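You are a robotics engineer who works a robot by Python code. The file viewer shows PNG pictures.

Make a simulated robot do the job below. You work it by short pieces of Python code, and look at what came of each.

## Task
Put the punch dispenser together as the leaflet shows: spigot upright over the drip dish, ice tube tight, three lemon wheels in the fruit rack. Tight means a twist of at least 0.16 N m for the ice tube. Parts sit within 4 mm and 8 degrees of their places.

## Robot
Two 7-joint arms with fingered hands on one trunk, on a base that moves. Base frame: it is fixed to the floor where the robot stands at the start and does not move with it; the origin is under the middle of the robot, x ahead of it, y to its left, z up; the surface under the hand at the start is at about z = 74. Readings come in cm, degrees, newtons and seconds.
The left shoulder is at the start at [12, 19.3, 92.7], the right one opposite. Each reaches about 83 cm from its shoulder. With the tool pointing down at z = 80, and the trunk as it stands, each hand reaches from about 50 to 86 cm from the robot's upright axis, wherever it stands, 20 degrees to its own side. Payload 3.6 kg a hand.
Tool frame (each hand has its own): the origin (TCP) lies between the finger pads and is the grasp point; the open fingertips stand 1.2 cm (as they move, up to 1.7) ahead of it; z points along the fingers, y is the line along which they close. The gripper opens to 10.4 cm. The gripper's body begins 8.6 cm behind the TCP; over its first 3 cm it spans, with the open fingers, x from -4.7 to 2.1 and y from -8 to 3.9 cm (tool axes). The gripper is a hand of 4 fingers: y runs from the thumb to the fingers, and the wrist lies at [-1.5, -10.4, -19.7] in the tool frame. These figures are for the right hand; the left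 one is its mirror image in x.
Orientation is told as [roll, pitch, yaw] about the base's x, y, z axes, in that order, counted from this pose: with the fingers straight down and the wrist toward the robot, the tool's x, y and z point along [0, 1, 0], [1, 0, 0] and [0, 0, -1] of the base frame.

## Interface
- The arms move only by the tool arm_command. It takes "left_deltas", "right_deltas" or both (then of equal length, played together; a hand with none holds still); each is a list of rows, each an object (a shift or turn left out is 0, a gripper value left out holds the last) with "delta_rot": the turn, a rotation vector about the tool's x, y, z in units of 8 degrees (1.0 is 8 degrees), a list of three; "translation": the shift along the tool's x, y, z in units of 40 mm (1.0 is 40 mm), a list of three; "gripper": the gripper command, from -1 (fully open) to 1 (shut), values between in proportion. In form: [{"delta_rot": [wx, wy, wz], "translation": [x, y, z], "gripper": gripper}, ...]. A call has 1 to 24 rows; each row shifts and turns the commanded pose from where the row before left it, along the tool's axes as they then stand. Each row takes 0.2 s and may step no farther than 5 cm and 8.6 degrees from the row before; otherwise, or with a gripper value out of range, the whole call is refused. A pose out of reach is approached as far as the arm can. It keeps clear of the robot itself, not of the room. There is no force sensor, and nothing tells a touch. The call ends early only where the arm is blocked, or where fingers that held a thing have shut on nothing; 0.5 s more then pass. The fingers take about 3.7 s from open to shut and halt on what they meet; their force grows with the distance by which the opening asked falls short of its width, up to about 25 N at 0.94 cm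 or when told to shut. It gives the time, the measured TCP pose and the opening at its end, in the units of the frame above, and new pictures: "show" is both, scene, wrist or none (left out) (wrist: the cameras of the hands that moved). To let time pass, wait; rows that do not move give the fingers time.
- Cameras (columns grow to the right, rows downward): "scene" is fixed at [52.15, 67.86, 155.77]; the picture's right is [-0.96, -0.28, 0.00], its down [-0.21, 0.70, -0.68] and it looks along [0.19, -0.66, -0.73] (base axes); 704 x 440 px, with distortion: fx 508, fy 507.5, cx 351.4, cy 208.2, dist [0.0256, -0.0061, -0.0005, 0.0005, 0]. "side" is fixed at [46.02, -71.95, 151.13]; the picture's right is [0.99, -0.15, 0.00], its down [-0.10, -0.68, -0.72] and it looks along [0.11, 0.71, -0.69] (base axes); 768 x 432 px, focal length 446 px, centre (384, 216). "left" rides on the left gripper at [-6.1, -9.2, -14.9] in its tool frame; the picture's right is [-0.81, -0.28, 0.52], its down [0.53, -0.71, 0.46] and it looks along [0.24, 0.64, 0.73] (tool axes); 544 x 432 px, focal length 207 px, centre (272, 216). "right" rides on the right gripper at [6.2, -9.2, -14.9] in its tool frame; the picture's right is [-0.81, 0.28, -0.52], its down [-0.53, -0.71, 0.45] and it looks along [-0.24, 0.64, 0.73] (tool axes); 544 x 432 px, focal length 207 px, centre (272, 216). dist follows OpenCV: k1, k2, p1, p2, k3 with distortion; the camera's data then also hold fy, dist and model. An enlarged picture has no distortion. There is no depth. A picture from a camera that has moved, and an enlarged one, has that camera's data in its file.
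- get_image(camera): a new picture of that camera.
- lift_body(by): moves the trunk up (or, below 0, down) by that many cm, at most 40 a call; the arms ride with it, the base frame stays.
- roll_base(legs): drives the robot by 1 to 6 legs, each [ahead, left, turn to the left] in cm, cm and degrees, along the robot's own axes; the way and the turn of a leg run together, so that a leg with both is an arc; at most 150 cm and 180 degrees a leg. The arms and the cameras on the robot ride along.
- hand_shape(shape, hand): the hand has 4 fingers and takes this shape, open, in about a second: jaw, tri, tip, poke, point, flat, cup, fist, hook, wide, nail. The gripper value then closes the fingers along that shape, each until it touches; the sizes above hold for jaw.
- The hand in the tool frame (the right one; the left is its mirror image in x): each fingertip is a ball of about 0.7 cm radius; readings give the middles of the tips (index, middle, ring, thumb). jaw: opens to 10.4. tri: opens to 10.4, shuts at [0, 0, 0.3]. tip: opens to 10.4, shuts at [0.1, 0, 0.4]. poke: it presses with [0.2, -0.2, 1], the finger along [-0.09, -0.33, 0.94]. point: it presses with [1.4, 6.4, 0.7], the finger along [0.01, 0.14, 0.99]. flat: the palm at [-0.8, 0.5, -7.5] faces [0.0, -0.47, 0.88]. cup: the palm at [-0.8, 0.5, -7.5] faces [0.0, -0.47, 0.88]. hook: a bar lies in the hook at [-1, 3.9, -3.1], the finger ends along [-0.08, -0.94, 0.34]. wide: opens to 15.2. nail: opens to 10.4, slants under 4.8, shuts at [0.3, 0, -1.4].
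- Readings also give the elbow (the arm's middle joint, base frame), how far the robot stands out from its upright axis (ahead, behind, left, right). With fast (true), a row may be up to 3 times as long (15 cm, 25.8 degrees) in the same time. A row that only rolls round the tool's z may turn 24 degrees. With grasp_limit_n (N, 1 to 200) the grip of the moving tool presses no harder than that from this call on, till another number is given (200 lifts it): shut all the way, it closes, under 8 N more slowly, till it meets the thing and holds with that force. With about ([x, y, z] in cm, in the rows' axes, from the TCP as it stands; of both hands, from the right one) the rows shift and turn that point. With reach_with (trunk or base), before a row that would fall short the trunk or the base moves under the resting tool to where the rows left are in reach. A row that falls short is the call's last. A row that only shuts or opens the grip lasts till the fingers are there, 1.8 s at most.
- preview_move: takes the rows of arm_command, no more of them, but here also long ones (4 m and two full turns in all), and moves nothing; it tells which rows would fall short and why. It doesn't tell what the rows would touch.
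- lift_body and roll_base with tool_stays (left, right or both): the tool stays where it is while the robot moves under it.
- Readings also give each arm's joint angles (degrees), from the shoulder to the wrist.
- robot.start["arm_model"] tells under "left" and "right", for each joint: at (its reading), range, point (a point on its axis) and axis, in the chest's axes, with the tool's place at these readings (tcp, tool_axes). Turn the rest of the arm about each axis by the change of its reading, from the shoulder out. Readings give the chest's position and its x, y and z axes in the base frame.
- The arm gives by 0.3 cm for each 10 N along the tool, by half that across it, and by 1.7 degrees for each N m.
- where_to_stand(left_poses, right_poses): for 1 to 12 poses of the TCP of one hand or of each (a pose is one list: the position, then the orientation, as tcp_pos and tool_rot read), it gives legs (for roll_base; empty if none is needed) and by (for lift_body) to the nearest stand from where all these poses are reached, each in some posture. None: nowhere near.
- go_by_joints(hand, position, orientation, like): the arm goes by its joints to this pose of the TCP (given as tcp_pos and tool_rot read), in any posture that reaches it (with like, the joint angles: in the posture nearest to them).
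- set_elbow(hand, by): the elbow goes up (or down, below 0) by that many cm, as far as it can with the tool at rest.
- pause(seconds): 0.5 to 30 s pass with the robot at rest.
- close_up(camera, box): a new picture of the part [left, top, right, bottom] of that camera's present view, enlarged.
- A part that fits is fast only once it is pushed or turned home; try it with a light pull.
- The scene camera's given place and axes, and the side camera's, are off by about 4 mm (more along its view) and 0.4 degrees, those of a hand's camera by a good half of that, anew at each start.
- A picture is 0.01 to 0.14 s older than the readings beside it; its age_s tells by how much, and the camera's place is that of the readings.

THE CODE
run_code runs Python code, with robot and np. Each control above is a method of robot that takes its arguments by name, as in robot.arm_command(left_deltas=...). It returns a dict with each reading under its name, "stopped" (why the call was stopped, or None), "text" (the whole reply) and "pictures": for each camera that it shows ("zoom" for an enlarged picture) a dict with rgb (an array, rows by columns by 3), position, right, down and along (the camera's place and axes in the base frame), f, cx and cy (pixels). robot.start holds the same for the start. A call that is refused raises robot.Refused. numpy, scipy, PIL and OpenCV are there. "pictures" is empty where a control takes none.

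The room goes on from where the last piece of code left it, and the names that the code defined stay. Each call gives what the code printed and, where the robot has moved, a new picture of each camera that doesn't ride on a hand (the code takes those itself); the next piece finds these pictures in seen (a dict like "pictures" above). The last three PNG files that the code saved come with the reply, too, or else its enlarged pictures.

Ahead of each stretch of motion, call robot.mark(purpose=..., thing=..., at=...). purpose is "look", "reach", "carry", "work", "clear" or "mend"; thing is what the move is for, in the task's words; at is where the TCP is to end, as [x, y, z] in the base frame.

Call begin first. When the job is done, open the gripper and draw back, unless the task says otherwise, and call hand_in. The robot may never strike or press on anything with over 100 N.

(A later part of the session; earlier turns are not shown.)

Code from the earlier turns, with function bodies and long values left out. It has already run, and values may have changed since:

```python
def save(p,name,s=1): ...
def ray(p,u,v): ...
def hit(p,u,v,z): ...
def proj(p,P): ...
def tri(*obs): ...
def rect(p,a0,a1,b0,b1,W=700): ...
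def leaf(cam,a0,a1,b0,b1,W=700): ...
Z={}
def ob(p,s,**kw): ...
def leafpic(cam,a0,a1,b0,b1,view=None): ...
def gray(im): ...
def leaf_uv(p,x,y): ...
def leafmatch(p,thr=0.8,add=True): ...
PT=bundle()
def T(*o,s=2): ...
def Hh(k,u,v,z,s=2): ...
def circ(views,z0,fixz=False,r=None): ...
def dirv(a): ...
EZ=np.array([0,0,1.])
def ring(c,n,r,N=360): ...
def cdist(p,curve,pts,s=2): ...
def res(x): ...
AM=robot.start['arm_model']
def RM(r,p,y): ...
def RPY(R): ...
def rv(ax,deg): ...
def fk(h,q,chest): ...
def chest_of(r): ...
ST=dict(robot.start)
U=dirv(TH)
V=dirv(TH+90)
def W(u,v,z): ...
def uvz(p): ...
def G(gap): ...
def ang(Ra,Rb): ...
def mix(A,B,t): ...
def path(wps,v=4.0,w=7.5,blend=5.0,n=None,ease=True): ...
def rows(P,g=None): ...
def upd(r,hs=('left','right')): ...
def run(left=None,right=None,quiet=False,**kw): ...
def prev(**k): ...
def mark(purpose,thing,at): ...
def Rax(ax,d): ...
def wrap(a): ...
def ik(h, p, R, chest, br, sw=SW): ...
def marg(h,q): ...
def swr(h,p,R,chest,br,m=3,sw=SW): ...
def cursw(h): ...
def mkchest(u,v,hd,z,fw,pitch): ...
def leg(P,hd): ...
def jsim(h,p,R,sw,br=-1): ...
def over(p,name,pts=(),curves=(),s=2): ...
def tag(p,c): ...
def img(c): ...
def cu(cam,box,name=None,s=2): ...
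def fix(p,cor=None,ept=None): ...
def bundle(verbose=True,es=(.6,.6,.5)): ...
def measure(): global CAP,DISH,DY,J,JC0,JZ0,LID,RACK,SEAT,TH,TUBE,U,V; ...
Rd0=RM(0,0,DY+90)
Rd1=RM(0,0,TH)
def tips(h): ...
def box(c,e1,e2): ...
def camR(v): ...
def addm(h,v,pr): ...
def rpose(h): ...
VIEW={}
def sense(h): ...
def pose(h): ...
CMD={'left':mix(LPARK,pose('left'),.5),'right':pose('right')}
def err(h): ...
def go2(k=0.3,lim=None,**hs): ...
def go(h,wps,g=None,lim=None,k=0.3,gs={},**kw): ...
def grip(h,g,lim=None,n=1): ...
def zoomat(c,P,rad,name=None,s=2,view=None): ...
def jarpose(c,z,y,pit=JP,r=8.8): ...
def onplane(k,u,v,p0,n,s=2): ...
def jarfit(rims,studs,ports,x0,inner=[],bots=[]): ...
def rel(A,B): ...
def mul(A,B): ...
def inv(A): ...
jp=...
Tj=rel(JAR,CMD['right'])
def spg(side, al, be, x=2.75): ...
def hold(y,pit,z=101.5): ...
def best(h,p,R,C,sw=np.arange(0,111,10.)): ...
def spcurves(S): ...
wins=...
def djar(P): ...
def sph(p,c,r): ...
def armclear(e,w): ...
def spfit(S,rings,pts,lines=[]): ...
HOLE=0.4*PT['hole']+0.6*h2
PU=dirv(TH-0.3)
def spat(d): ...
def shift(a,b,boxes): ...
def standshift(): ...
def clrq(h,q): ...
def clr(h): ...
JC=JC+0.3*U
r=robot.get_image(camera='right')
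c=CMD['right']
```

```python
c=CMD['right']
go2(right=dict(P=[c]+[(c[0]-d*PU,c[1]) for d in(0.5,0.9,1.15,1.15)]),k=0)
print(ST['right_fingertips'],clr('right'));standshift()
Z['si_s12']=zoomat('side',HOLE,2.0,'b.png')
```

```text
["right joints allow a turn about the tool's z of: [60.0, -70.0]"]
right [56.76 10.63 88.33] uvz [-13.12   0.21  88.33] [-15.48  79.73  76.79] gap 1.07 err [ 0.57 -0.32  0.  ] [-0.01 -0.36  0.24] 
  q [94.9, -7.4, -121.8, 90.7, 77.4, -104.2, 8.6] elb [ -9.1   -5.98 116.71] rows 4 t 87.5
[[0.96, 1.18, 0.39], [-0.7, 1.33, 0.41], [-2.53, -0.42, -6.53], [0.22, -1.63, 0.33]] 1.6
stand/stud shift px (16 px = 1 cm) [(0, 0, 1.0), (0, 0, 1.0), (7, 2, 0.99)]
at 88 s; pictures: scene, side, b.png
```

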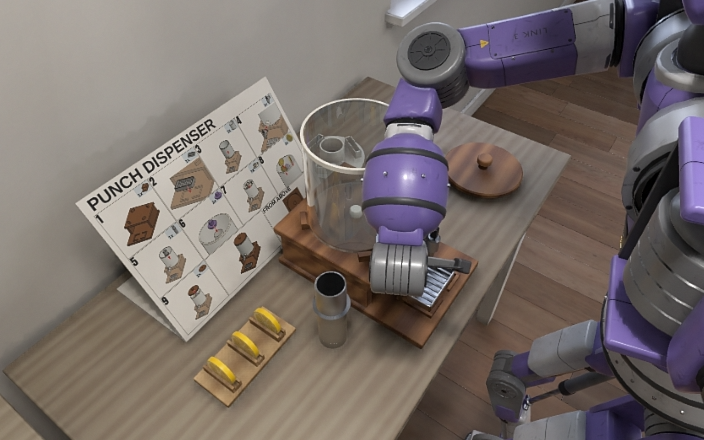

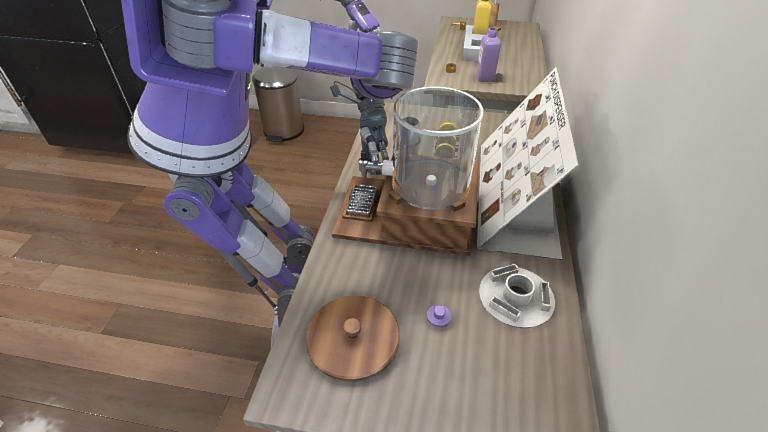

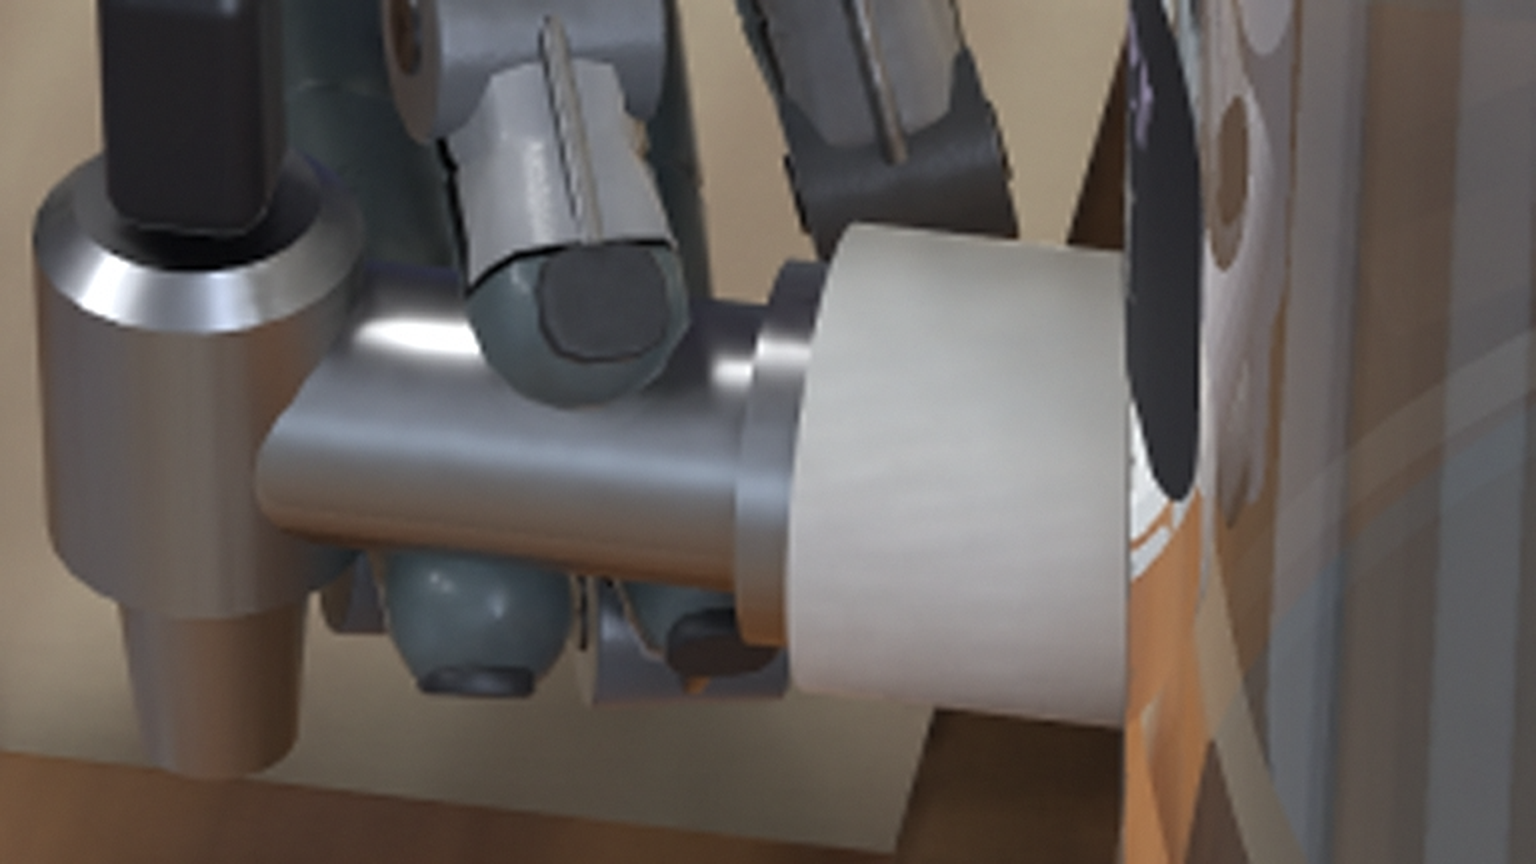

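```python
c=(CMD['right'][0]+0.33*PU,CMD['right'][1])
go2(right=dict(P=[c]+[(c[0]-d*PU,c[1]) for d in(0.2,0.35,0.35)]),k=0)
print(ST['right_fingertips'],clr('right'));standshift()
Z['si_s12']=zoomat('side',HOLE,2.0,'b.png')
```

```text
["right joints allow a turn about the tool's z of: [60.0, -70.0]"]
right [56.25 10.86 88.34] uvz [-13.67   0.25  88.34] [-15.    79.81  77.07] gap 1.14 err [ 0.08 -0.1   0.02] [-0.07 -0.26  0.06] 
  q [92.0, -6.4, -119.0, 90.8, 74.5, -107.4, 8.4] elb [ -8.83  -6.65 115.41] rows 3 t 88.2
[[0.86, 1.28, 0.38], [-0.77, 1.27, 0.47], [-2.53, -0.42, -6.53], [0.22, -1.63, 0.33]] 1.6
stand/stud shift px (16 px = 1 cm) [(0, 0, 1.0), (0, 0, 1.0), (-1, 2, 0.99)]
at 88 s; pictures: scene, side, b.png
```

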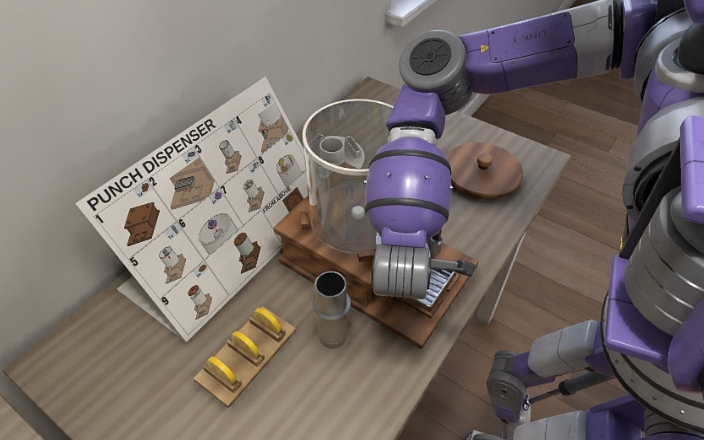

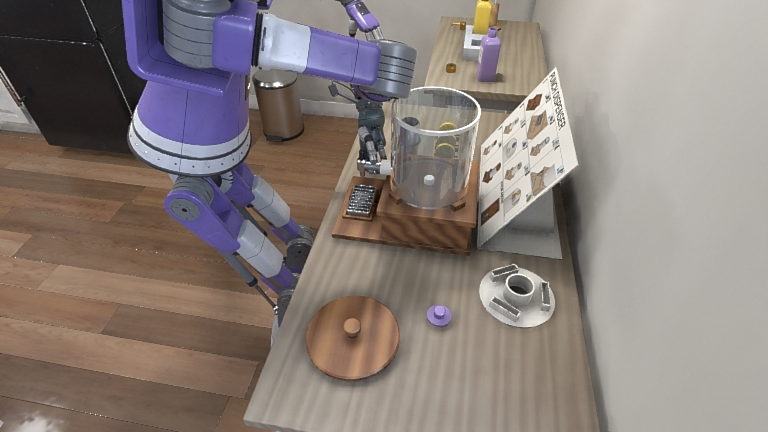

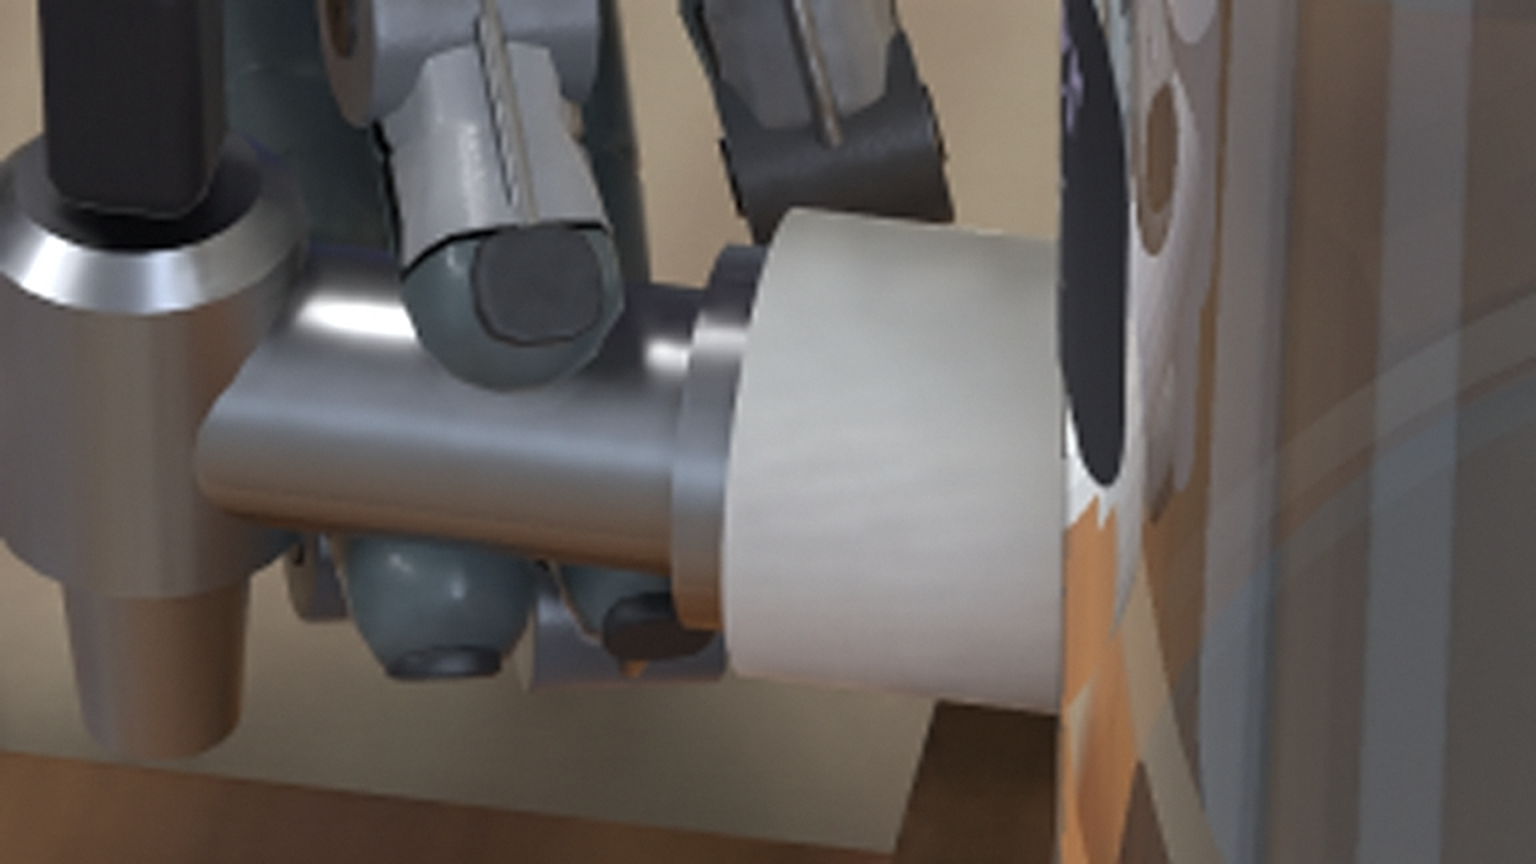

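```python
JC=JC-0.36*U
SWF=np.arange(-40,170,1.)
def simsw(h,P,q0,C,k=0.03,pw=1,wt=np.ones(7),sub=1):
    rg=np.array(AM[h]['range']);mid=rg.mean(1);half=(rg[:,1]-rg[:,0])/2;q=np.array(q0,float);out=[]
    for X in P[1:]:
        s=ik(h,*X,C,-1,SWF)
        if s is None: out.append(None);break
        x=(q-mid)/half;g=-k*(q-mid) if pw==1 else -k*np.sign(x)*abs(x)**pw*130**2/half
        cst=((s[0]-q-g)**2*wt).sum(1)+1e3*np.maximum(0,-marg(h,s[0]))**2;i=int(np.clip(cst.argmin(),1,len(SWF)-2))
        d=np.clip(0.5*(cst[i-1]-cst[i+1])/(cst[i-1]-2*cst[i]+cst[i+1]+1e-9),-.5,.5)
        s=ik(h,*X,C,-1,[SWF[i]+d]);q=s[0][0];out.append((SWF[i]+d,q,s[1][0]))
    return out
CA=mkchest(-43.2,-7.15,-18.6,126.22,2.76,18.7);CB=chest_of(ST)
def fp(h,q,C): return fk(h,q,C)[:2]
DATA=[]
def dat(h,C,q0,q1,mids,**kw): DATA.append((h,C,q0,q1,path([fp(h,q0,C)]+mids+[fp(h,q1,C)],**kw)))
dat('right',CA,[51.1,41.2,-37.2,105.8,81,-81.3,-50.3],[48.1,31.2,-41.7,78.6,77.2,-71.1,-72],[],n=11)
dat('right',CA,[47.5,29.6,-42.2,73.8,76.7,-69.2,-76.3],[19.8,7.9,-68.6,111.1,-30.3,-89.7,65.8],[(W(1.2,-19.8,81),Rd0),(W(-18,-19.5,81),RM(0,0,45)),(W(-19,-5,80.2),RM(0,0,-10))],blend=[3,8,4])
dat('right',CA,[20.1,8.7,-68.7,109.3,-29.4,-86.3,65.4],[81.3,53.4,-65,102.3,100.7,-88.1,-73.6],[(W(-17.4,0,80),Rd1),(W(-19,-7,83),RM(0,0,5)),(W(-15,-18,88),RM(0,0,50))],n=21)
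dat('right',CA,[81.3,53.4,-65,102.3,100.7,-88.1,-73.6],[88.8,45.1,-67.7,69.8,91.3,-102.9,-119.8],[],n=10)
dat('right',CA,[84.6,39.5,-68.8,55.1,92.1,-101,-130],[94.5,14.4,-76.8,92.8,54.3,-102.5,93.8],[mul(x,Tj) for x in jp[:4]],n=29)
dat('right',CA,[91.2,14.3,-78.3,92.9,50.6,-100.4,97],[78.5,95.8,-106.8,122.3,145.9,-26.5,-134.4],[(W(6.2,-5.1,108.6),RM(1,14.4,-43.3)),(W(3,-19,109),RM(0,5,0))],n=21)
dat('right',CB,[-3.9,58.5,-18.8,102.1,110.7,-39.4,-121.5],[19.8,22.9,-48.8,134.7,10.7,-99,-41.4],wins[:3],v=3,w=6,n=12)
dat('left',CA,[112.7,63,-91,125.9,59.3,-75,67.3],[105.5,110.2,-110.6,109.8,119.6,-45.7,-66.4],[],n=11)
dat('right',CB,[98.6,-16,-128.3,94.5,87.4,-98.5,20],[89.8,-5.9,-117.1,91.9,72.6,-110.1,9.6],[],n=9)
dat('right',CB,[98.5,-11.3,-126.3,92,82.9,-99.6,12],[93.3,-6.7,-120.1,90.4,75.7,-106,8],[],n=5)
def swof(h,q,C): s=ik(h,*fp(h,q,C),C,-1,SWF);return SWF[np.linalg.norm(s[0]-q,axis=1).argmin()]
print('start',[swof(h,q0,C) for h,C,q0,q1,P in DATA]);tr=np.array([swof(h,q1,C) for h,C,q0,q1,P in DATA]);print('true',tr)
for pw,ks in((1,(0,.01,.03)),(3,(.01,.03,.1)),(5,(.03,.1))):
    for k in ks:
        o=np.array([simsw(h,P,q0,C,k,pw)[-1][0] for h,C,q0,q1,P in DATA]);print(pw,k,(o-tr).round())
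```

```text
start [np.float64(55.0), np.float64(53.0), np.float64(6.0), np.float64(76.0), np.float64(77.0), np.float64(73.0), np.float64(94.0), np.float64(90.0), np.float64(110.0), np.float64(109.0)]
true [ 53.   5.  76.  76.  74.  92.  21.  56.  94. 100.]
1 0 [ -0. -44.  -1.   1.  -8.  -9.  -4.   2.  19.  10.]
1 0.01 [ -1. -44.  -5.  -2. -19. -10.  -2.   2.  13.   7.]
1 0.03 [ -2. -44.  -9.  -7. -22. -12.   1.   2.   3.   1.]
3 0.01 [  1. -44.  -1.   2.  -5.  -9.  -4.   3.  17.   9.]
3 0.03 [  3. -44.  -2.   3.  -0. -10.  -3.   4.  13.   7.]
3 0.1 [  7. -35.  -3.   5.   8. -13.   0.   7.   7.   3.]
5 0.03 [  1. -44.  -1.   3.   1. -10.  -4.   3.  15.   8.]
5 0.1 [  4. -41.  -2.   7.  12. -11.  -3.   5.  11.   6.]
at 88 s; pictures: none, as the robot has not moved
```

```python
measure();JC=PT['stud']*[1,1,0]-0.06*U-0.1*V
C=chest_of(ST)
def check(h,P,q0=None,every=1,ks=(0.03,0.2)):
    O=[simsw(h,P,q0 if q0 is not None else ST[h+'_joint angles'],chest_of(ST),k,3) for k in ks]
    for i in list(range(0,len(P)-2,every))+[len(P)-2]:
        if any(i>=len(o) or o[i] is None for o in O): print('out of reach',uvz(P[i+1][0]));return
        print(uvz(P[i+1][0]).round(1),'sw',[round(o[i][0]) for o in O],'clr',[clrq(h,o[i][1]) for o in O],'q',O[-1][i][1].round(),'m',marg(h,O[-1][i][1]).round())
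    return O[-1][-1][1]
print([(y,swr('right',JC+99.5*EZ,RM(0,0,y),C,-1)) for y in range(-60,201,20)])
print([(y,swr('right',JC+121*EZ,RM(0,0,y),C,-1)) for y in range(-20,161,20)])
tg=np.array([*TUBE[:2],TUBE[2]-2.2])
print([(y,swr('right',tg,RM(0,0,y),C,-1),swr('right',tg+33*EZ,RM(0,0,y),C,-1)) for y in range(-60,101,20)])
c=CMD['right']
for y in(-30,0):
    Rt=RM(0,0,y)
    w=[(c[0]-4*c[1][:,2],c[1]),(W(-16,10,92),mix(c,(tg,Rt),.3)[1]),(W(-10,16,96),mix(c,(tg,Rt),.85)[1]),(tg+6*EZ,Rt),(tg,Rt)]
    q=check('right',path([c]+w),every=2)
    w2=[(tg,Rt),(tg+10*EZ,Rt),(tg+33*EZ,RM(0,0,50)),(JC+121.5*EZ,RM(0,0,70)),(JC+104*EZ,RM(0,0,130))]
    check('right',path(w2),q,every=3);print()
```

```text
top [69.1   6.16 84.84] -18.690002732717574 seat [53.14 11.6  76.49] [-16.87   0.04  76.49] [array([-13.28,  -5.66,  76.49]), array([-20.47,   5.73,  76.49]), array([-10.72, -11.14,  84.81]), array([10.75, 11.06, 84.84]), array([-21.79, -11.09,  75.67])]
bars [ 64.07 -12.93  76.16] -16.957640952009996
rim [[ 64.87 -10.27  76.36]
 [ 63.32 -15.6   76.36]
 [ 59.39 -11.7   76.36]
 [ 68.8  -14.18  76.36]] [ 64.1  -12.94  76.36]
jar [ 69.17 -39.42  94.02   9.05] (array([ 69.16, -39.41,  75.96]), [0.02, 0.02])
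tube [67.62 25.52 90.26  2.17]
rack [ 82.48 -19.98  77.94   2.91]
rack in (array([ 82.58, -20.05,  77.83,   2.56]), 0.01)
rack disc (array([ 82.48, -19.96,  74.39,   7.79]), 0.055)
cap [ 64.84 -22.88  76.98]
lid [ 47.35 -24.99  75.8    8.82]
[(-60, '95..140'), (-40, '85..140'), (-20, '-15..140*'), (0, '-15..135'), (20, '-20..130'), (40, '5..125'), (60, '10..125'), (80, '20..130'), (100, '30..130'), (120, '45..130'), (140, '55..135'), (160, '75..140'), (180, '90..140'), (200, '100..140')]
[(-20, '85..130'), (0, '70..125'), (20, '50..120'), (40, '40..120'), (60, '35..120'), (80, '35..125'), (100, '45..120'), (120, '60..115'), (140, '80..120'), (160, '110..125')]
[(-60, '80..115', '125..140'), (-40, '0..125*', '110..140'), (-20, '-10..135', '100..140'), (0, '-15..140', '85..140'), (20, '-15..140', '65..140'), (40, '-15..140', '45..140'), (60, '-15..140', '35..140'), (80, '-15..135', '30..135'), (100, '-10..130', '35..125')]
[-14.4   2.   88.6] sw [97, 97] clr [2.3, 2.3] q [  92.   -9. -118.   88.   75. -108.    8.] m 7.0
[-15.4   5.9  89.9] sw [94, 95] clr [3.7, 3.8] q [  92.  -12. -114.   84.   76. -108.   17.] m 7.0
[-15.7   8.   91. ] sw [92, 94] clr [4.9, 5.4] q [  95.  -12. -110.   86.   77. -106.   30.] m 9.0
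[-15.7  10.   92. ] sw [91, 94] clr [6.2, 6.8] q [  98.  -11. -108.   88.   77. -104.   43.] m 11.0
[-14.7  11.3  92.8] sw [90, 95] clr [6.7, 7.2] q [ 100.   -9. -106.   91.   76. -101.   56.] m 14.0
[-13.6  12.4  93.6] sw [90, 96] clr [7.0, 7.9] q [ 103.   -6. -105.   94.   74.  -99.   69.] m 16.0
[-12.4  13.6  94.4] sw [90, 97] clr [7.5, 8.6] q [ 105.   -4. -105.   97.   70.  -98.   83.] m 17.0
[-11.2  14.8  95.2] sw [89, 97] clr [8.0, 9.1] q [ 106.   -3. -104.  100.   67.  -98.   97.] m 17.0
[-9.9 16.  95.6] sw [89, 97] clr [8.0, 9.2] q [ 105.   -2. -104.  102.   62.  -99.  111.] m 16.0
[-8.3 17.3 94.5] sw [88, 95] clr [6.6, 7.5] q [ 102.   -3. -105.  101.   54. -100.  124.] m 15.0
[-7.6 17.9 89.3] sw [87, 90] clr [3.2, 3.4] q [  94.   -3. -107.   96.   44.  -99.  128.] m 16.0
[-7.6 17.9 88.1] sw [87, 87] clr [2.6, 2.7] q [  91.   -3. -106.   94.   41. -100.  127.] m 15.0
[-7.6 17.9 89.8] sw [87, 85] clr [3.5, 3.3] q [  91.   -2. -103.   96.   40. -102.  125.] m 13.0
[ -7.6  17.9 100.6] sw [88, 89] clr [10.7, 10.8] q [ 103.    1.  -95.  107.   51. -106.  118.] m 9.0
[ -7.6  17.9 107. ] sw [91, 95] clr [15.7, 16.4] q [114.   9. -93. 115.  58. -92.  99.] m 23.0
[ -7.6  17.9 113.4] sw [90, 94] clr [20.8, 21.5] q [119.  16. -86. 116.  67. -80.  73.] m 28.0
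[ -7.5  17.5 119.6] sw [84, 87] clr [23.8, 24.7] q [120.  20. -76. 110.  82. -75.  42.] m 34.0
[ -3.6   7.8 121.3] sw [74, 76] clr [25.6, 25.9] q [113.  36. -66. 109.  98. -77.   9.] m 35.0
[ -0.5   0.  118.8] sw [69, 69] clr [24.2, 24.3] q [105.  45. -60. 103. 110. -83. -25.] m 32.0
[ -0.5   0.  112.3] sw [69, 70] clr [18.4, 18.5] q [ 98.  41. -62.  96. 113. -88. -50.] m 27.0
[ -0.5   0.  106. ] sw [70, 72] clr [12.7, 13.0] q [ 94.  36. -67.  88. 114. -95. -75.] m 20.0
[ -0.5   0.  104. ] sw [70, 74] clr [10.9, 11.3] q [ 94.  34. -71.  85. 114. -97. -83.] m 18.0

[-14.4   2.1  88.6] sw [97, 97] clr [2.3, 2.3] q [  91.   -9. -118.   88.   75. -108.    8.] m 7.0
[-15.5   6.2  90.1] sw [94, 94] clr [4.0, 4.2] q [  93.  -11. -113.   86.   76. -107.   16.] m 8.0
[-15.8   8.8  91.4] sw [91, 94] clr [5.6, 6.0] q [  96.  -10. -109.   90.   76. -103.   28.] m 12.0
[-15.3  10.7  92.5] sw [90, 94] clr [6.2, 6.7] q [  99.   -7. -106.   94.   75.  -99.   40.] m 16.0
[-13.9  12.1  93.4] sw [89, 94] clr [6.5, 7.3] q [ 102.   -3. -104.   99.   71.  -94.   52.] m 20.0
[-12.4  13.6  94.4] sw [88, 93] clr [7.0, 7.7] q [ 103.    1. -102.  103.   66.  -91.   64.] m 24.0
[-11.   15.   95.3] sw [86, 92] clr [7.2, 7.8] q [ 103.    5. -100.  108.   58.  -90.   77.] m 25.0
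[-9.4 16.5 95.4] sw [85, 90] clr [6.3, 6.8] q [ 100.    7. -100.  111.   48.  -90.   90.] m 25.0
[-7.6 17.9 91.8] sw [83, 85] clr [2.4, 2.6] q [  92.    8. -101.  108.   33.  -89.  100.] m 26.0
[-7.6 17.9 88.1] sw [82, 79] clr [0.0, 0.0] q [  85.    8. -100.  105.   26.  -87.   97.] m 28.0
[-7.6 17.9 89.9] sw [79, 77] clr [0.6, 0.3] q [ 84.   9. -97. 107.  27. -90.  95.] m 25.0
[ -7.6  17.9 101.4] sw [80, 79] clr [9.4, 9.2] q [ 96.  11. -87. 116.  41. -95.  86.] m 20.0
[ -7.6  17.9 111.7] sw [81, 85] clr [17.1, 18.7] q [110.  17. -80. 116.  63. -82.  64.] m 28.0
[ -6.6  15.4 120.8] sw [75, 81] clr [22.2, 23.9] q [116.  23. -70. 109.  86. -77.  30.] m 35.0
[ -2.2   4.4 121.4] sw [67, 72] clr [24.9, 25.9] q [110.  40. -62. 108. 101. -80.  -1.] m 35.0
[ -0.5   0.  116.7] sw [64, 69] clr [21.8, 22.4] q [101.  44. -60. 101. 111. -85. -33.] m 30.0
[ -0.5   0.  110.2] sw [65, 70] clr [16.0, 16.6] q [ 96.  39. -63.  94. 114. -91. -59.] m 24.0
[ -0.5   0.  104.7] sw [67, 73] clr [11.1, 11.8] q [ 94.  34. -69.  86. 114. -96. -80.] m 19.0
[ -0.5   0.  104. ] sw [67, 74] clr [10.6, 11.3] q [ 94.  34. -71.  85. 114. -97. -83.] m 18.0
at 88 s; pictures: none, as the robot has not moved
```

```python
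def hand(h,g,shape='tri'):
    t=g/2+.75;yp=np.interp(t,[.7,2.9,5.9],[3.2,4.0,5.3]);yd=t+np.interp(t,[.7,2.9,5.9],[1.3,.67,0]);zd=np.interp(t,[.7,2.9,5.9],[-.7,-1.1,-1.3])
    S=[(0,-t,.3,.8),(.1,-np.interp(t,[.8,2.6,3.9,5.9],[2.6,3.8,4.5,5.2]),-1.9,1.0),(.2,-np.interp(t,[.8,3.9,5.9],[3.1,4.4,4.7]),-3.5,.85),(.3,-np.interp(t,[.8,3.9],[3.6,4.3]),-5.2,1.06),(.3,-2.9,-7.2,1.55),
       (.85,t,.35,.72),(1.1,yd,zd,.8),(1.3,yp,-3.6,.95),(1.3,(yp+2.6)/2,-5.6,.8),(1.3,2.6,-7.7,1.1),(-.9,t,.4,.72),(-1,yd+.2,zd,.8),(-1.1,yp+.5,-3.3,.95),(-1.1,(yp+3.5)/2,-5.4,.8),(-1.1,3,-7.5,1.1),
       (-3.5,2.6,-8.3,1.2),(-3.4,2.1,-6,.8),(-3.3,1.7,-3.7,1.),(-2.8,-.7,-4.3,.85),(-2.5,-.7,-6,.7)]
    S+=[(x,y,z,2.) for x in(.2,-2.7) for y,z in((1.5,-8.8),(-1,-10.8),(-3.5,-12.5))]+[(-1.5,-6.3,-14.2,4.2),(-1.5,-10.4,-19.7,5),(6.2,-9.2,-14.9,2.)]
    S=np.array(S);S[:,0]*=(1 if h=='right' else -1);return S
def dcyl(P,c,r,z0,z1): return np.hypot(np.maximum(np.linalg.norm(P[:,:2]-c[:2],axis=1)-r,0),np.maximum(0,np.maximum(P[:,2]-z1,z0-P[:,2])))
def dseg(P,a,b,r): t=np.clip((P-a)@(b-a)/((b-a)@(b-a)),0,1);return np.linalg.norm(P-a-t[:,None]*(b-a),axis=1)-r
def dbox(P,lo,hi): Q=np.array([uvz(x) for x in P]);return np.linalg.norm(np.maximum(0,np.maximum(lo-Q,Q-hi)),axis=1)
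OB=dict(jar=lambda P:np.hypot(np.maximum(abs(np.linalg.norm(P[:,:2]-JC[:2],axis=1)-8.78)-.28,0),np.maximum(P[:,2]-105,0)),
 tube=lambda P:np.minimum(dcyl(P,TUBE,2.5,74,90.3),dcyl(P,TUBE,3.1,84.4,84.8)),
 pipe=lambda P:dseg(P,W(-16.4,0,88.35),W(-11.8,0,88.35),1.05),body=lambda P:np.minimum(dseg(P,W(-16.4,0,87.8),W(-16.4,0,89.4),1.25),dseg(P,W(-16.4,0,85.6),W(-16.4,0,91.7),.75)),
 port=lambda P:np.array([np.hypot(max(0,np.hypot(q[1],q[2]-88.35)-1.7),max(0,-11.8-q[0],q[0]+9)) for q in map(uvz,P)]),
 stand=lambda P:dbox(P,np.array([-10.8,-11.2,74]),np.array([10.8,11.2,85.05])),table=lambda P:P[:,2]-74.05)
def coll(h,P,g,skip=()):
    S=hand(h,g);o={}
    for n,f in OB.items():
        if n in skip: continue
        d=np.array([f(p+S[:,:3]@R.T)-S[:,3] for p,R in P]);i,j=np.unravel_index(d.argmin(),d.shape);o[n]=(round(float(d.min()),1),int(i),int(j))
    return o
Rt=RM(0,0,-40);tg=np.array([*TUBE[:2],TUBE[2]-2.2])+0.3*Rt[:,1]
w=[(c[0]-4*c[1][:,2]+0.7*U,c[1]),(W(-15.5,10,93),mix(c,(tg,Rt),.3)[1]),(W(-10,17,96.5),mix(c,(tg,Rt),.8)[1]),(tg+5*EZ,Rt)]
P=path([c]+w,blend=[2,5,4]);print(len(P),coll('right',P[:5],4.2),coll('right',P[5:],7.5));check('right',P+path([w[-1],(tg,Rt)],v=2)[1:],every=8)
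```

```text
23 {'jar': (2.6, 0, 17), 'tube': (1.8, 4, 15), 'pipe': (0.9, 0, 0), 'body': (0.4, 0, 5), 'port': (1.0, 0, 10), 'stand': (1.4, 0, 10), 'table': (9.5, 0, 12)} {'jar': (4.4, 17, 15), 'tube': (1.0, 6, 6), 'pipe': (7.2, 0, 10), 'body': (5.4, 0, 0), 'port': (6.6, 0, 10), 'stand': (2.5, 0, 11), 'table': (12.3, 0, 5)}
[-14.1   2.1  88.6] sw [97, 97] clr [2.3, 2.3] q [  92.   -9. -118.   87.   75. -108.    7.] m 7.0
[-14.5  11.3  93.6] sw [91, 97] clr [7.3, 7.9] q [ 101.  -11. -107.   87.   78. -104.   55.] m 11.0
[-10.   16.9  96.2] sw [91, 99] clr [9.3, 10.5] q [ 107.   -7. -104.   94.   69. -100.  109.] m 15.0
[-7.3 17.8 89.5] sw [89, 89] clr [4.1, 4.2] q [  93.   -6. -106.   91.   48. -103.  135.] m 12.0
[-7.3 17.8 88.1] sw [88, 85] clr [3.3, 2.8] q [  89.   -5. -104.   90.   43. -104.  133.] m 11.0
at 88 s; pictures: none, as the robot has not moved
```

```python
mark('clear','spigot',c[0]-4*c[1][:,2])
grip('right',G(4.2))
CMD['right']=mix(CMD['right'],pose('right'),.7);c=CMD['right']
w=[(c[0]-4*c[1][:,2]+0.7*U,c[1]),(W(-15.5,10,94.5),mix(c,(tg,Rt),.3)[1]),(W(-10,17,97),mix(c,(tg,Rt),.8)[1]),(tg+4.5*EZ,Rt)]
mark('reach','ice tube',tg)
go('right',w,blend=[2,5,4],gs={4:G(7.2)});print(clr('right'),cursw('right')[0],ST['right_fingertips'])
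z=zoomat('right',TUBE[:3],7);Z['r_t1']=z;over(z,'a.png',tips('right'),[ring(TUBE[:3],EZ,2.17)])
Z['si_sp9']=zoomat('side',HOLE-1.5*U,4.5);over(Z['si_sp9'],'b.png',[],spcurves((HOLE-4.6*U,np.stack([U,V,EZ],1))))
Z['l_sp9']=zoomat('left',HOLE-1.5*U,6);over(Z['l_sp9'],'c.png',[],spcurves((HOLE-4.6*U,np.stack([U,V,EZ],1))));
```

```text
["right joints allow a turn about the tool's z of: [60.0, -70.0]"]
gap 4.22 [[0.85, 2.79, 0.39], [-0.76, 2.75, 0.38], [-2.56, -0.7, -5.64], [0.0, -2.92, 0.33]] err [0.06 0.1  0.13] [-0.03 -0.26 -0.02] t 89.8
["right joints allow a turn about the tool's z of: [50.0, -110.0]"]
right [67.87 25.41 92.63] uvz [-7.34 17.85 92.63] [  0.09  -0.12 -39.89] gap 6.96 err [0.02 0.09 0.06] [-0.01 -0.15  0.11] 
  q [87.9, -3.9, -95.2, 94.4, 40.4, -112.6, 127.9] elb [ -9.25  -7.48 114.26] rows 22 t 94.6
3.5 78.0 [[0.96, 4.27, 0.42], [-0.84, 4.31, 0.37], [-2.54, -0.75, -5.52], [-0.04, -4.47, 0.37]]
at 95 s; pictures: scene, side, a.png, b.png, c.png
```

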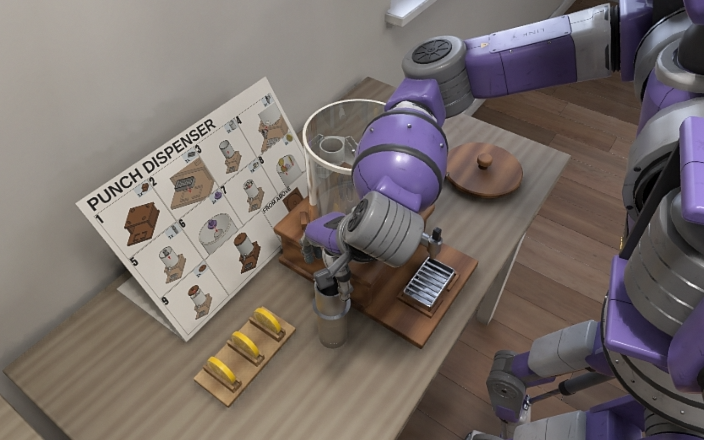

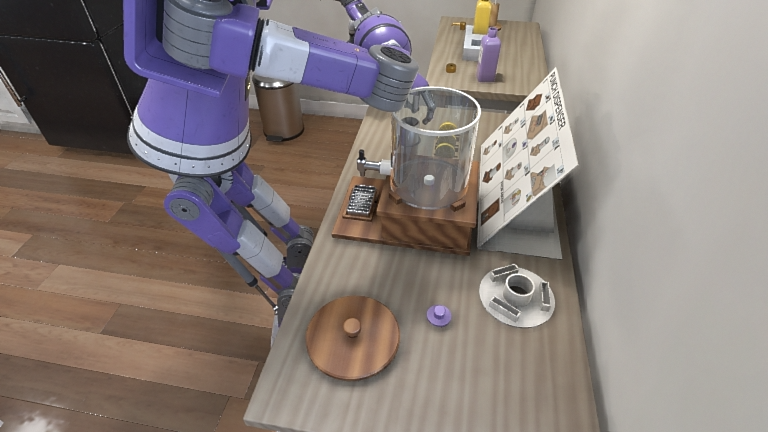

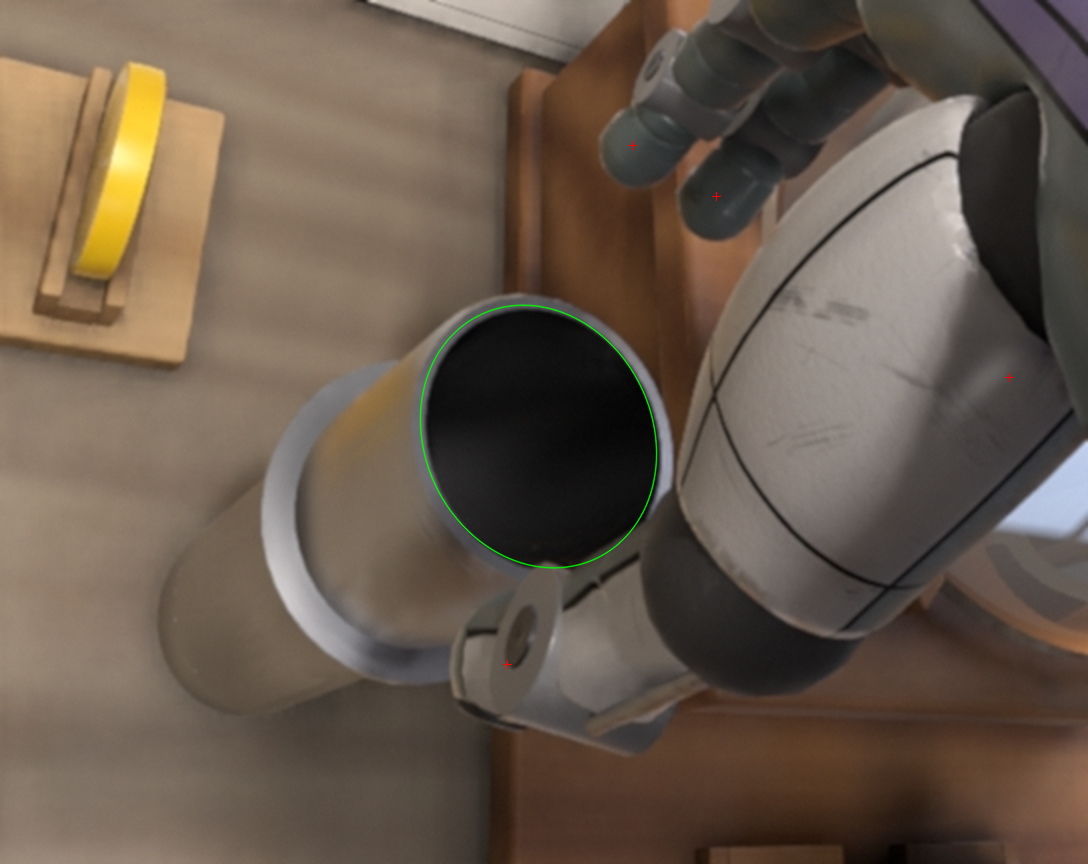

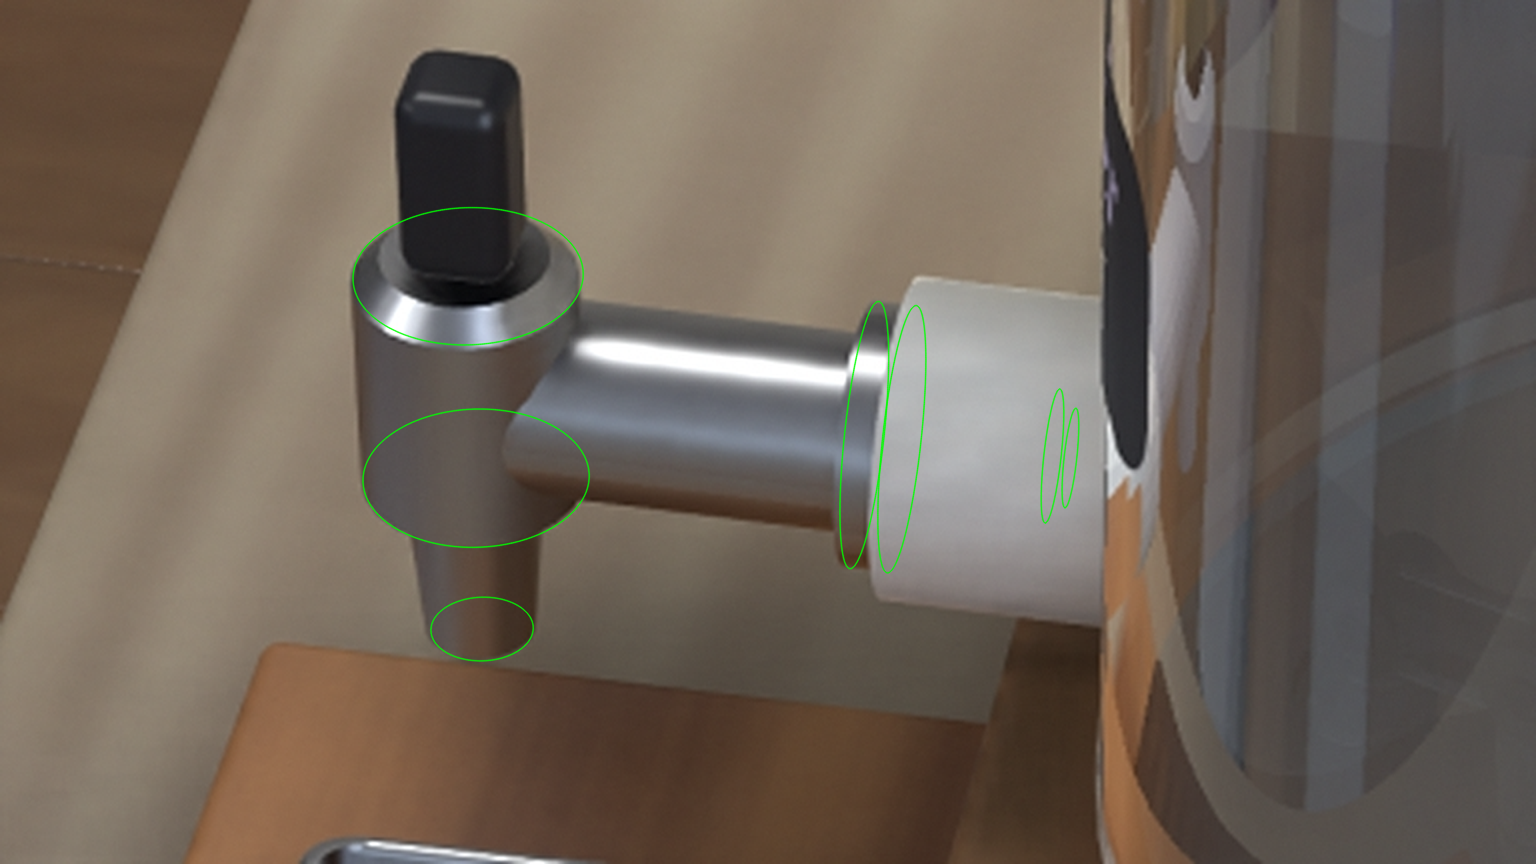

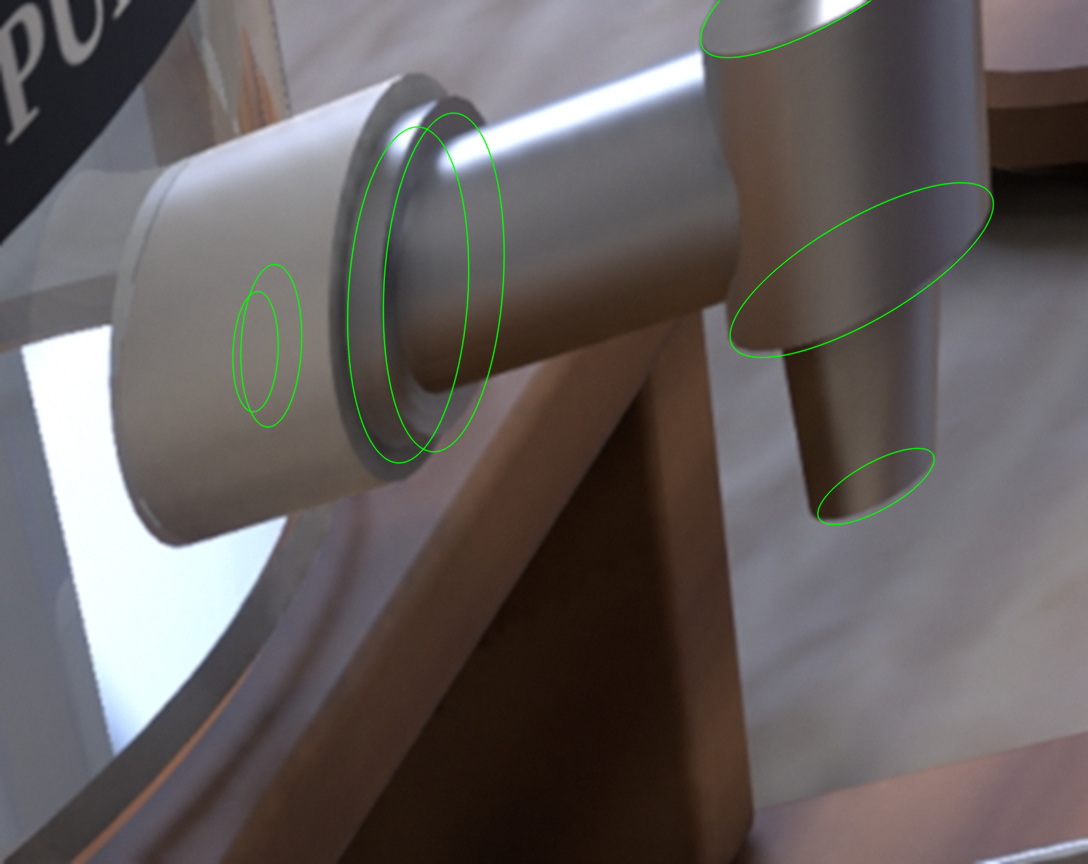

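```python
upd(robot.set_elbow(hand='right',by=8),[]);sense('right');print(clr('right'),cursw('right')[0],err('right'))
go('right',[(tg,Rt)],v=2);print(clr('right'),cursw('right')[0])
grip('right',1,lim=14)
z=zoomat('right',TUBE[:3],7);Z['r_t2']=z;over(z,'a.png',tips('right'),[ring(TUBE[:3],EZ,2.17),ring(TUBE[:3]-5.5*EZ,EZ,3.1)])
z=zoomat('left',TUBE[:3]-5*EZ,12);Z['l_t2']=z;over(z,'b.png',tips('right'),[ring(TUBE[:3],EZ,2.17),ring(TUBE[:3]-5.5*EZ,EZ,3.1),ring(TUBE[:3]-16.2*EZ,EZ,2.3)])
w2=[(tg+10*EZ,Rt),(tg+33.5*EZ,RM(0,0,45)),(JC+122*EZ,RM(0,0,70)),(JC+104*EZ,RM(0,0,140))]
prev(right=w2+[(JC+100*EZ,RM(0,0,140)),(JC+100*EZ,RM(0,0,50)),(JC+100*EZ,RM(0,0,-40))])
```

```text
7.4 101.0 (array([0.04, 0.06, 0.09]), array([-0.08, -0.18,  0.17]))
["right joints allow a turn about the tool's z of: [60.0, -120.0]"]
right [67.95 25.25 88.14] uvz [-7.21 17.72 88.14] [  0.07  -0.19 -39.75] gap 6.96 err [ 0.1  -0.08  0.08] [-0.07 -0.18  0.25] 
  q [93.5, -6.7, -108.7, 89.9, 48.4, -100.6, 136.2] elb [ -8.96  -5.75 116.59] rows 4 t 97.0
3.8 92.0
["right joints allow a turn about the tool's z of: [60.0, -120.0]"]
gap 4.19 [[0.94, 2.68, 0.47], [-0.85, 2.67, 0.39], [-2.45, -0.73, -5.98], [0.07, -3.0, 0.27]] err [ 0.02  0.07 -0.05] [-0.01 -0.1   0.14] t 98.9
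every row is in reach
right fingertips at the last pose, as now bent (base frame): [[71.1, 5.2, 99.6], [70.0, 3.9, 99.6], [66.3, 4.8, 106.0], [66.2, 8.2, 99.7]]
at 99 s; pictures: scene, side, a.png, b.png
```

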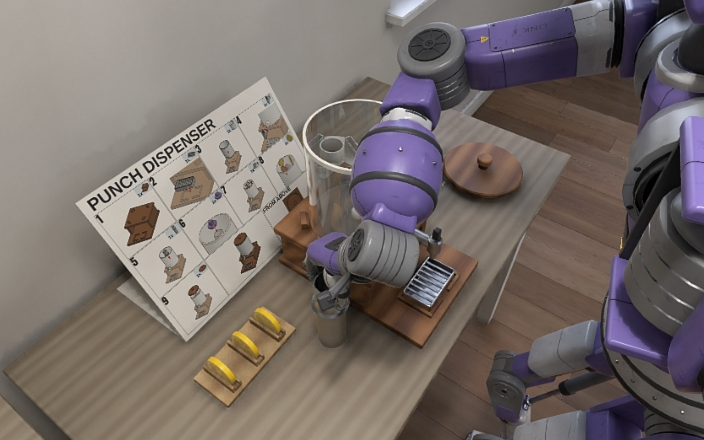

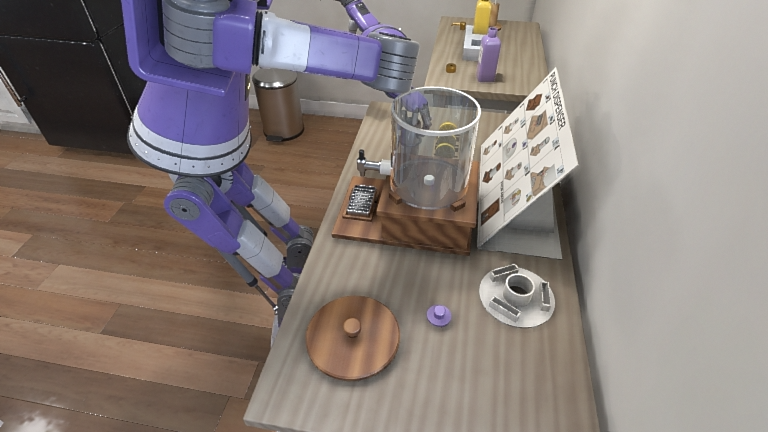

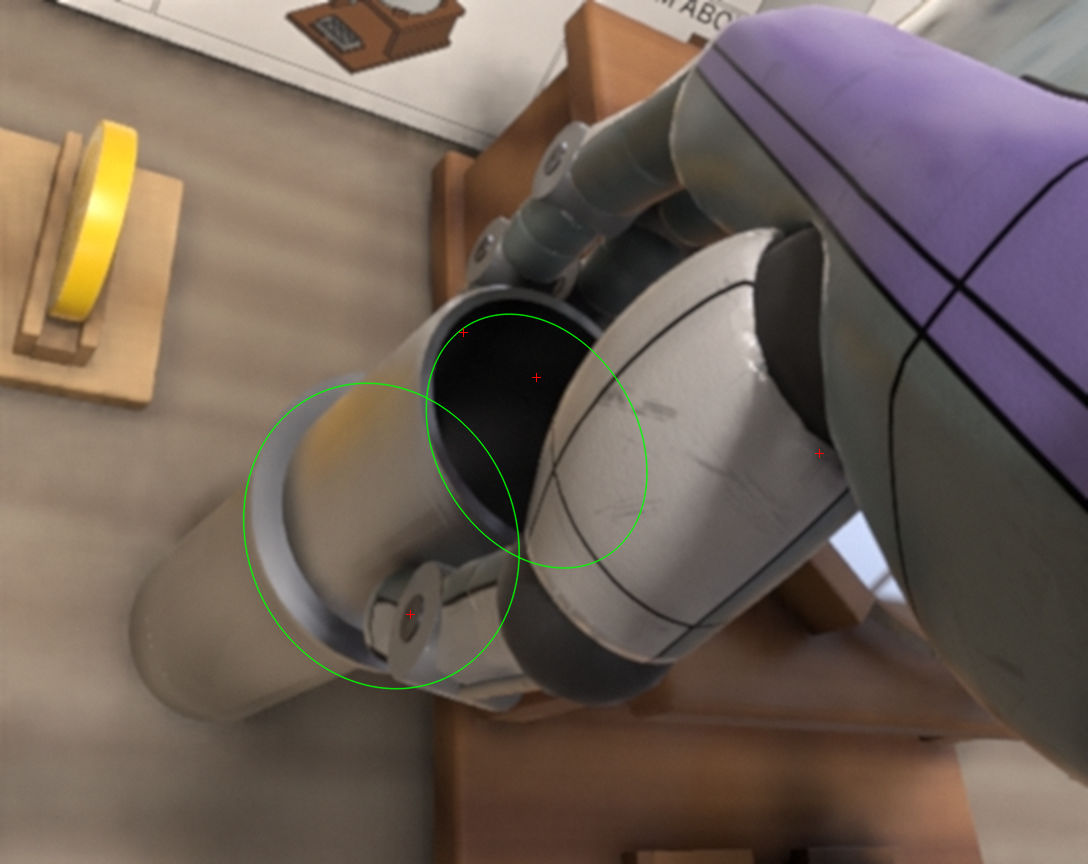

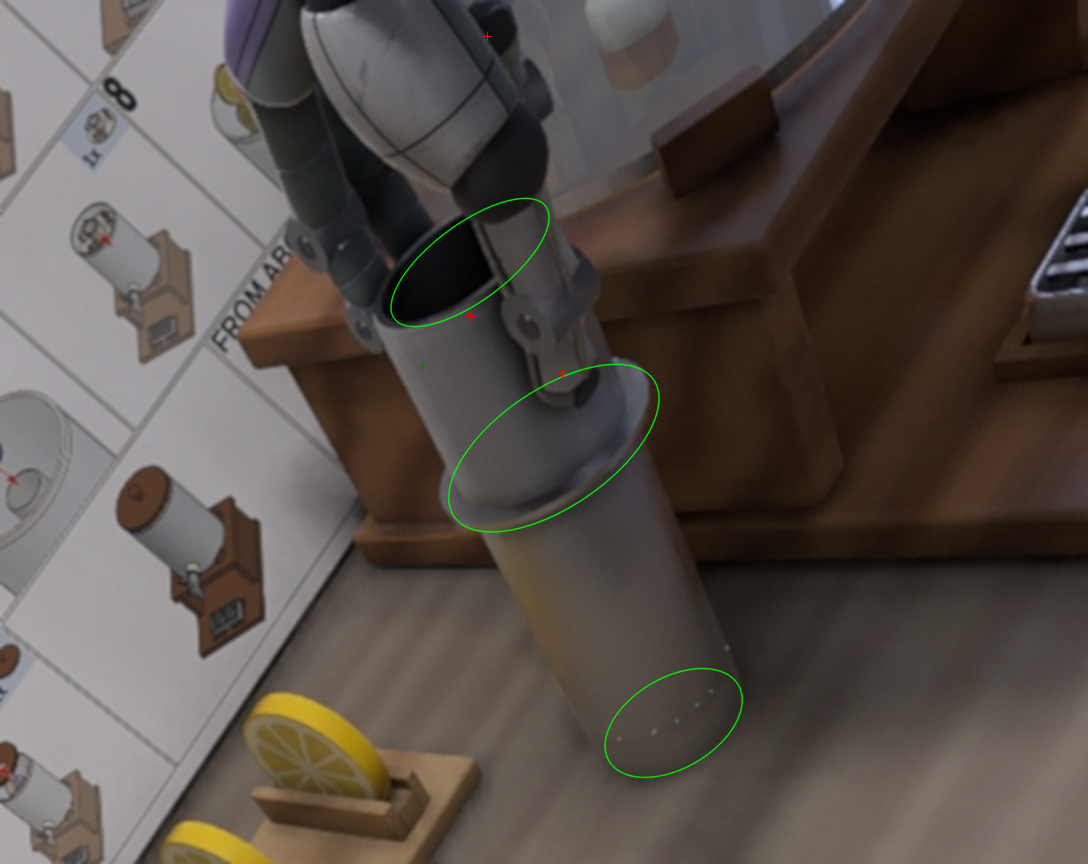

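```python
mark('carry','ice tube',JC+100.5*EZ)
TY=150
w2=[(tg+10*EZ,Rt),(tg+34*EZ,RM(0,0,45)),(JC+122.5*EZ,RM(0,0,75)),(JC+102.5*EZ+0.1*dirv(TY),RM(0,0,TY))]
P=path([CMD['right']]+w2,blend=[4,5,5],w=8)
print(len(P),min(OB['jar'](ring(p-14*EZ+d*EZ,EZ,2.5,24)).min() for p,R in P for d in(0,3,6,10)))
go2(right=dict(P=P));print(clr('right'),ST['right_fingertips'])
def tubecurves(b,n): return [ring(b+16.2*n,n,2.17),ring(b+10.7*n,n,3.1),ring(b+0.8*n,n,2.5),ring(b,n,2.3)]
p,R=pose('right');b=p+R@[0.05,-0.1,14.0]
Z['sc_t3']=zoomat('scene',JC+94*EZ,9);over(Z['sc_t3'],'a.png',[PT['stud']],tubecurves(b,-R[:,2]))
Z['si_t3']=zoomat('side',JC+94*EZ,9);over(Z['si_t3'],'b.png',[PT['stud']],tubecurves(b,-R[:,2]))
Z['l_t3']=zoomat('left',JC+90*EZ,9);over(Z['l_t3'],'c.png',[PT['stud']],tubecurves(b,-R[:,2]));
```

```text
30 3.278579321754094
["right joints allow a turn about the tool's z of: [240.0, -90.0]"]
right [ 68.45   6.46 102.36] uvz [ -0.72   0.08 102.36] [  0.07  -0.09 149.99] gap 4.04 err [-0.13  0.09 -0.14] [-0.01  0.11 -0.01] 
  q [95.2, 28.0, -74.3, 79.9, 113.3, -105.6, -99.5] elb [ -6.42 -24.82 119.33] rows 29 t 105.5
9.8 [[0.94, 2.68, 0.47], [-0.85, 2.67, 0.39], [-2.44, -0.47, -6.59], [0.07, -3.0, 0.27]]
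at 106 s; pictures: scene, side, a.png, b.png, c.png
```

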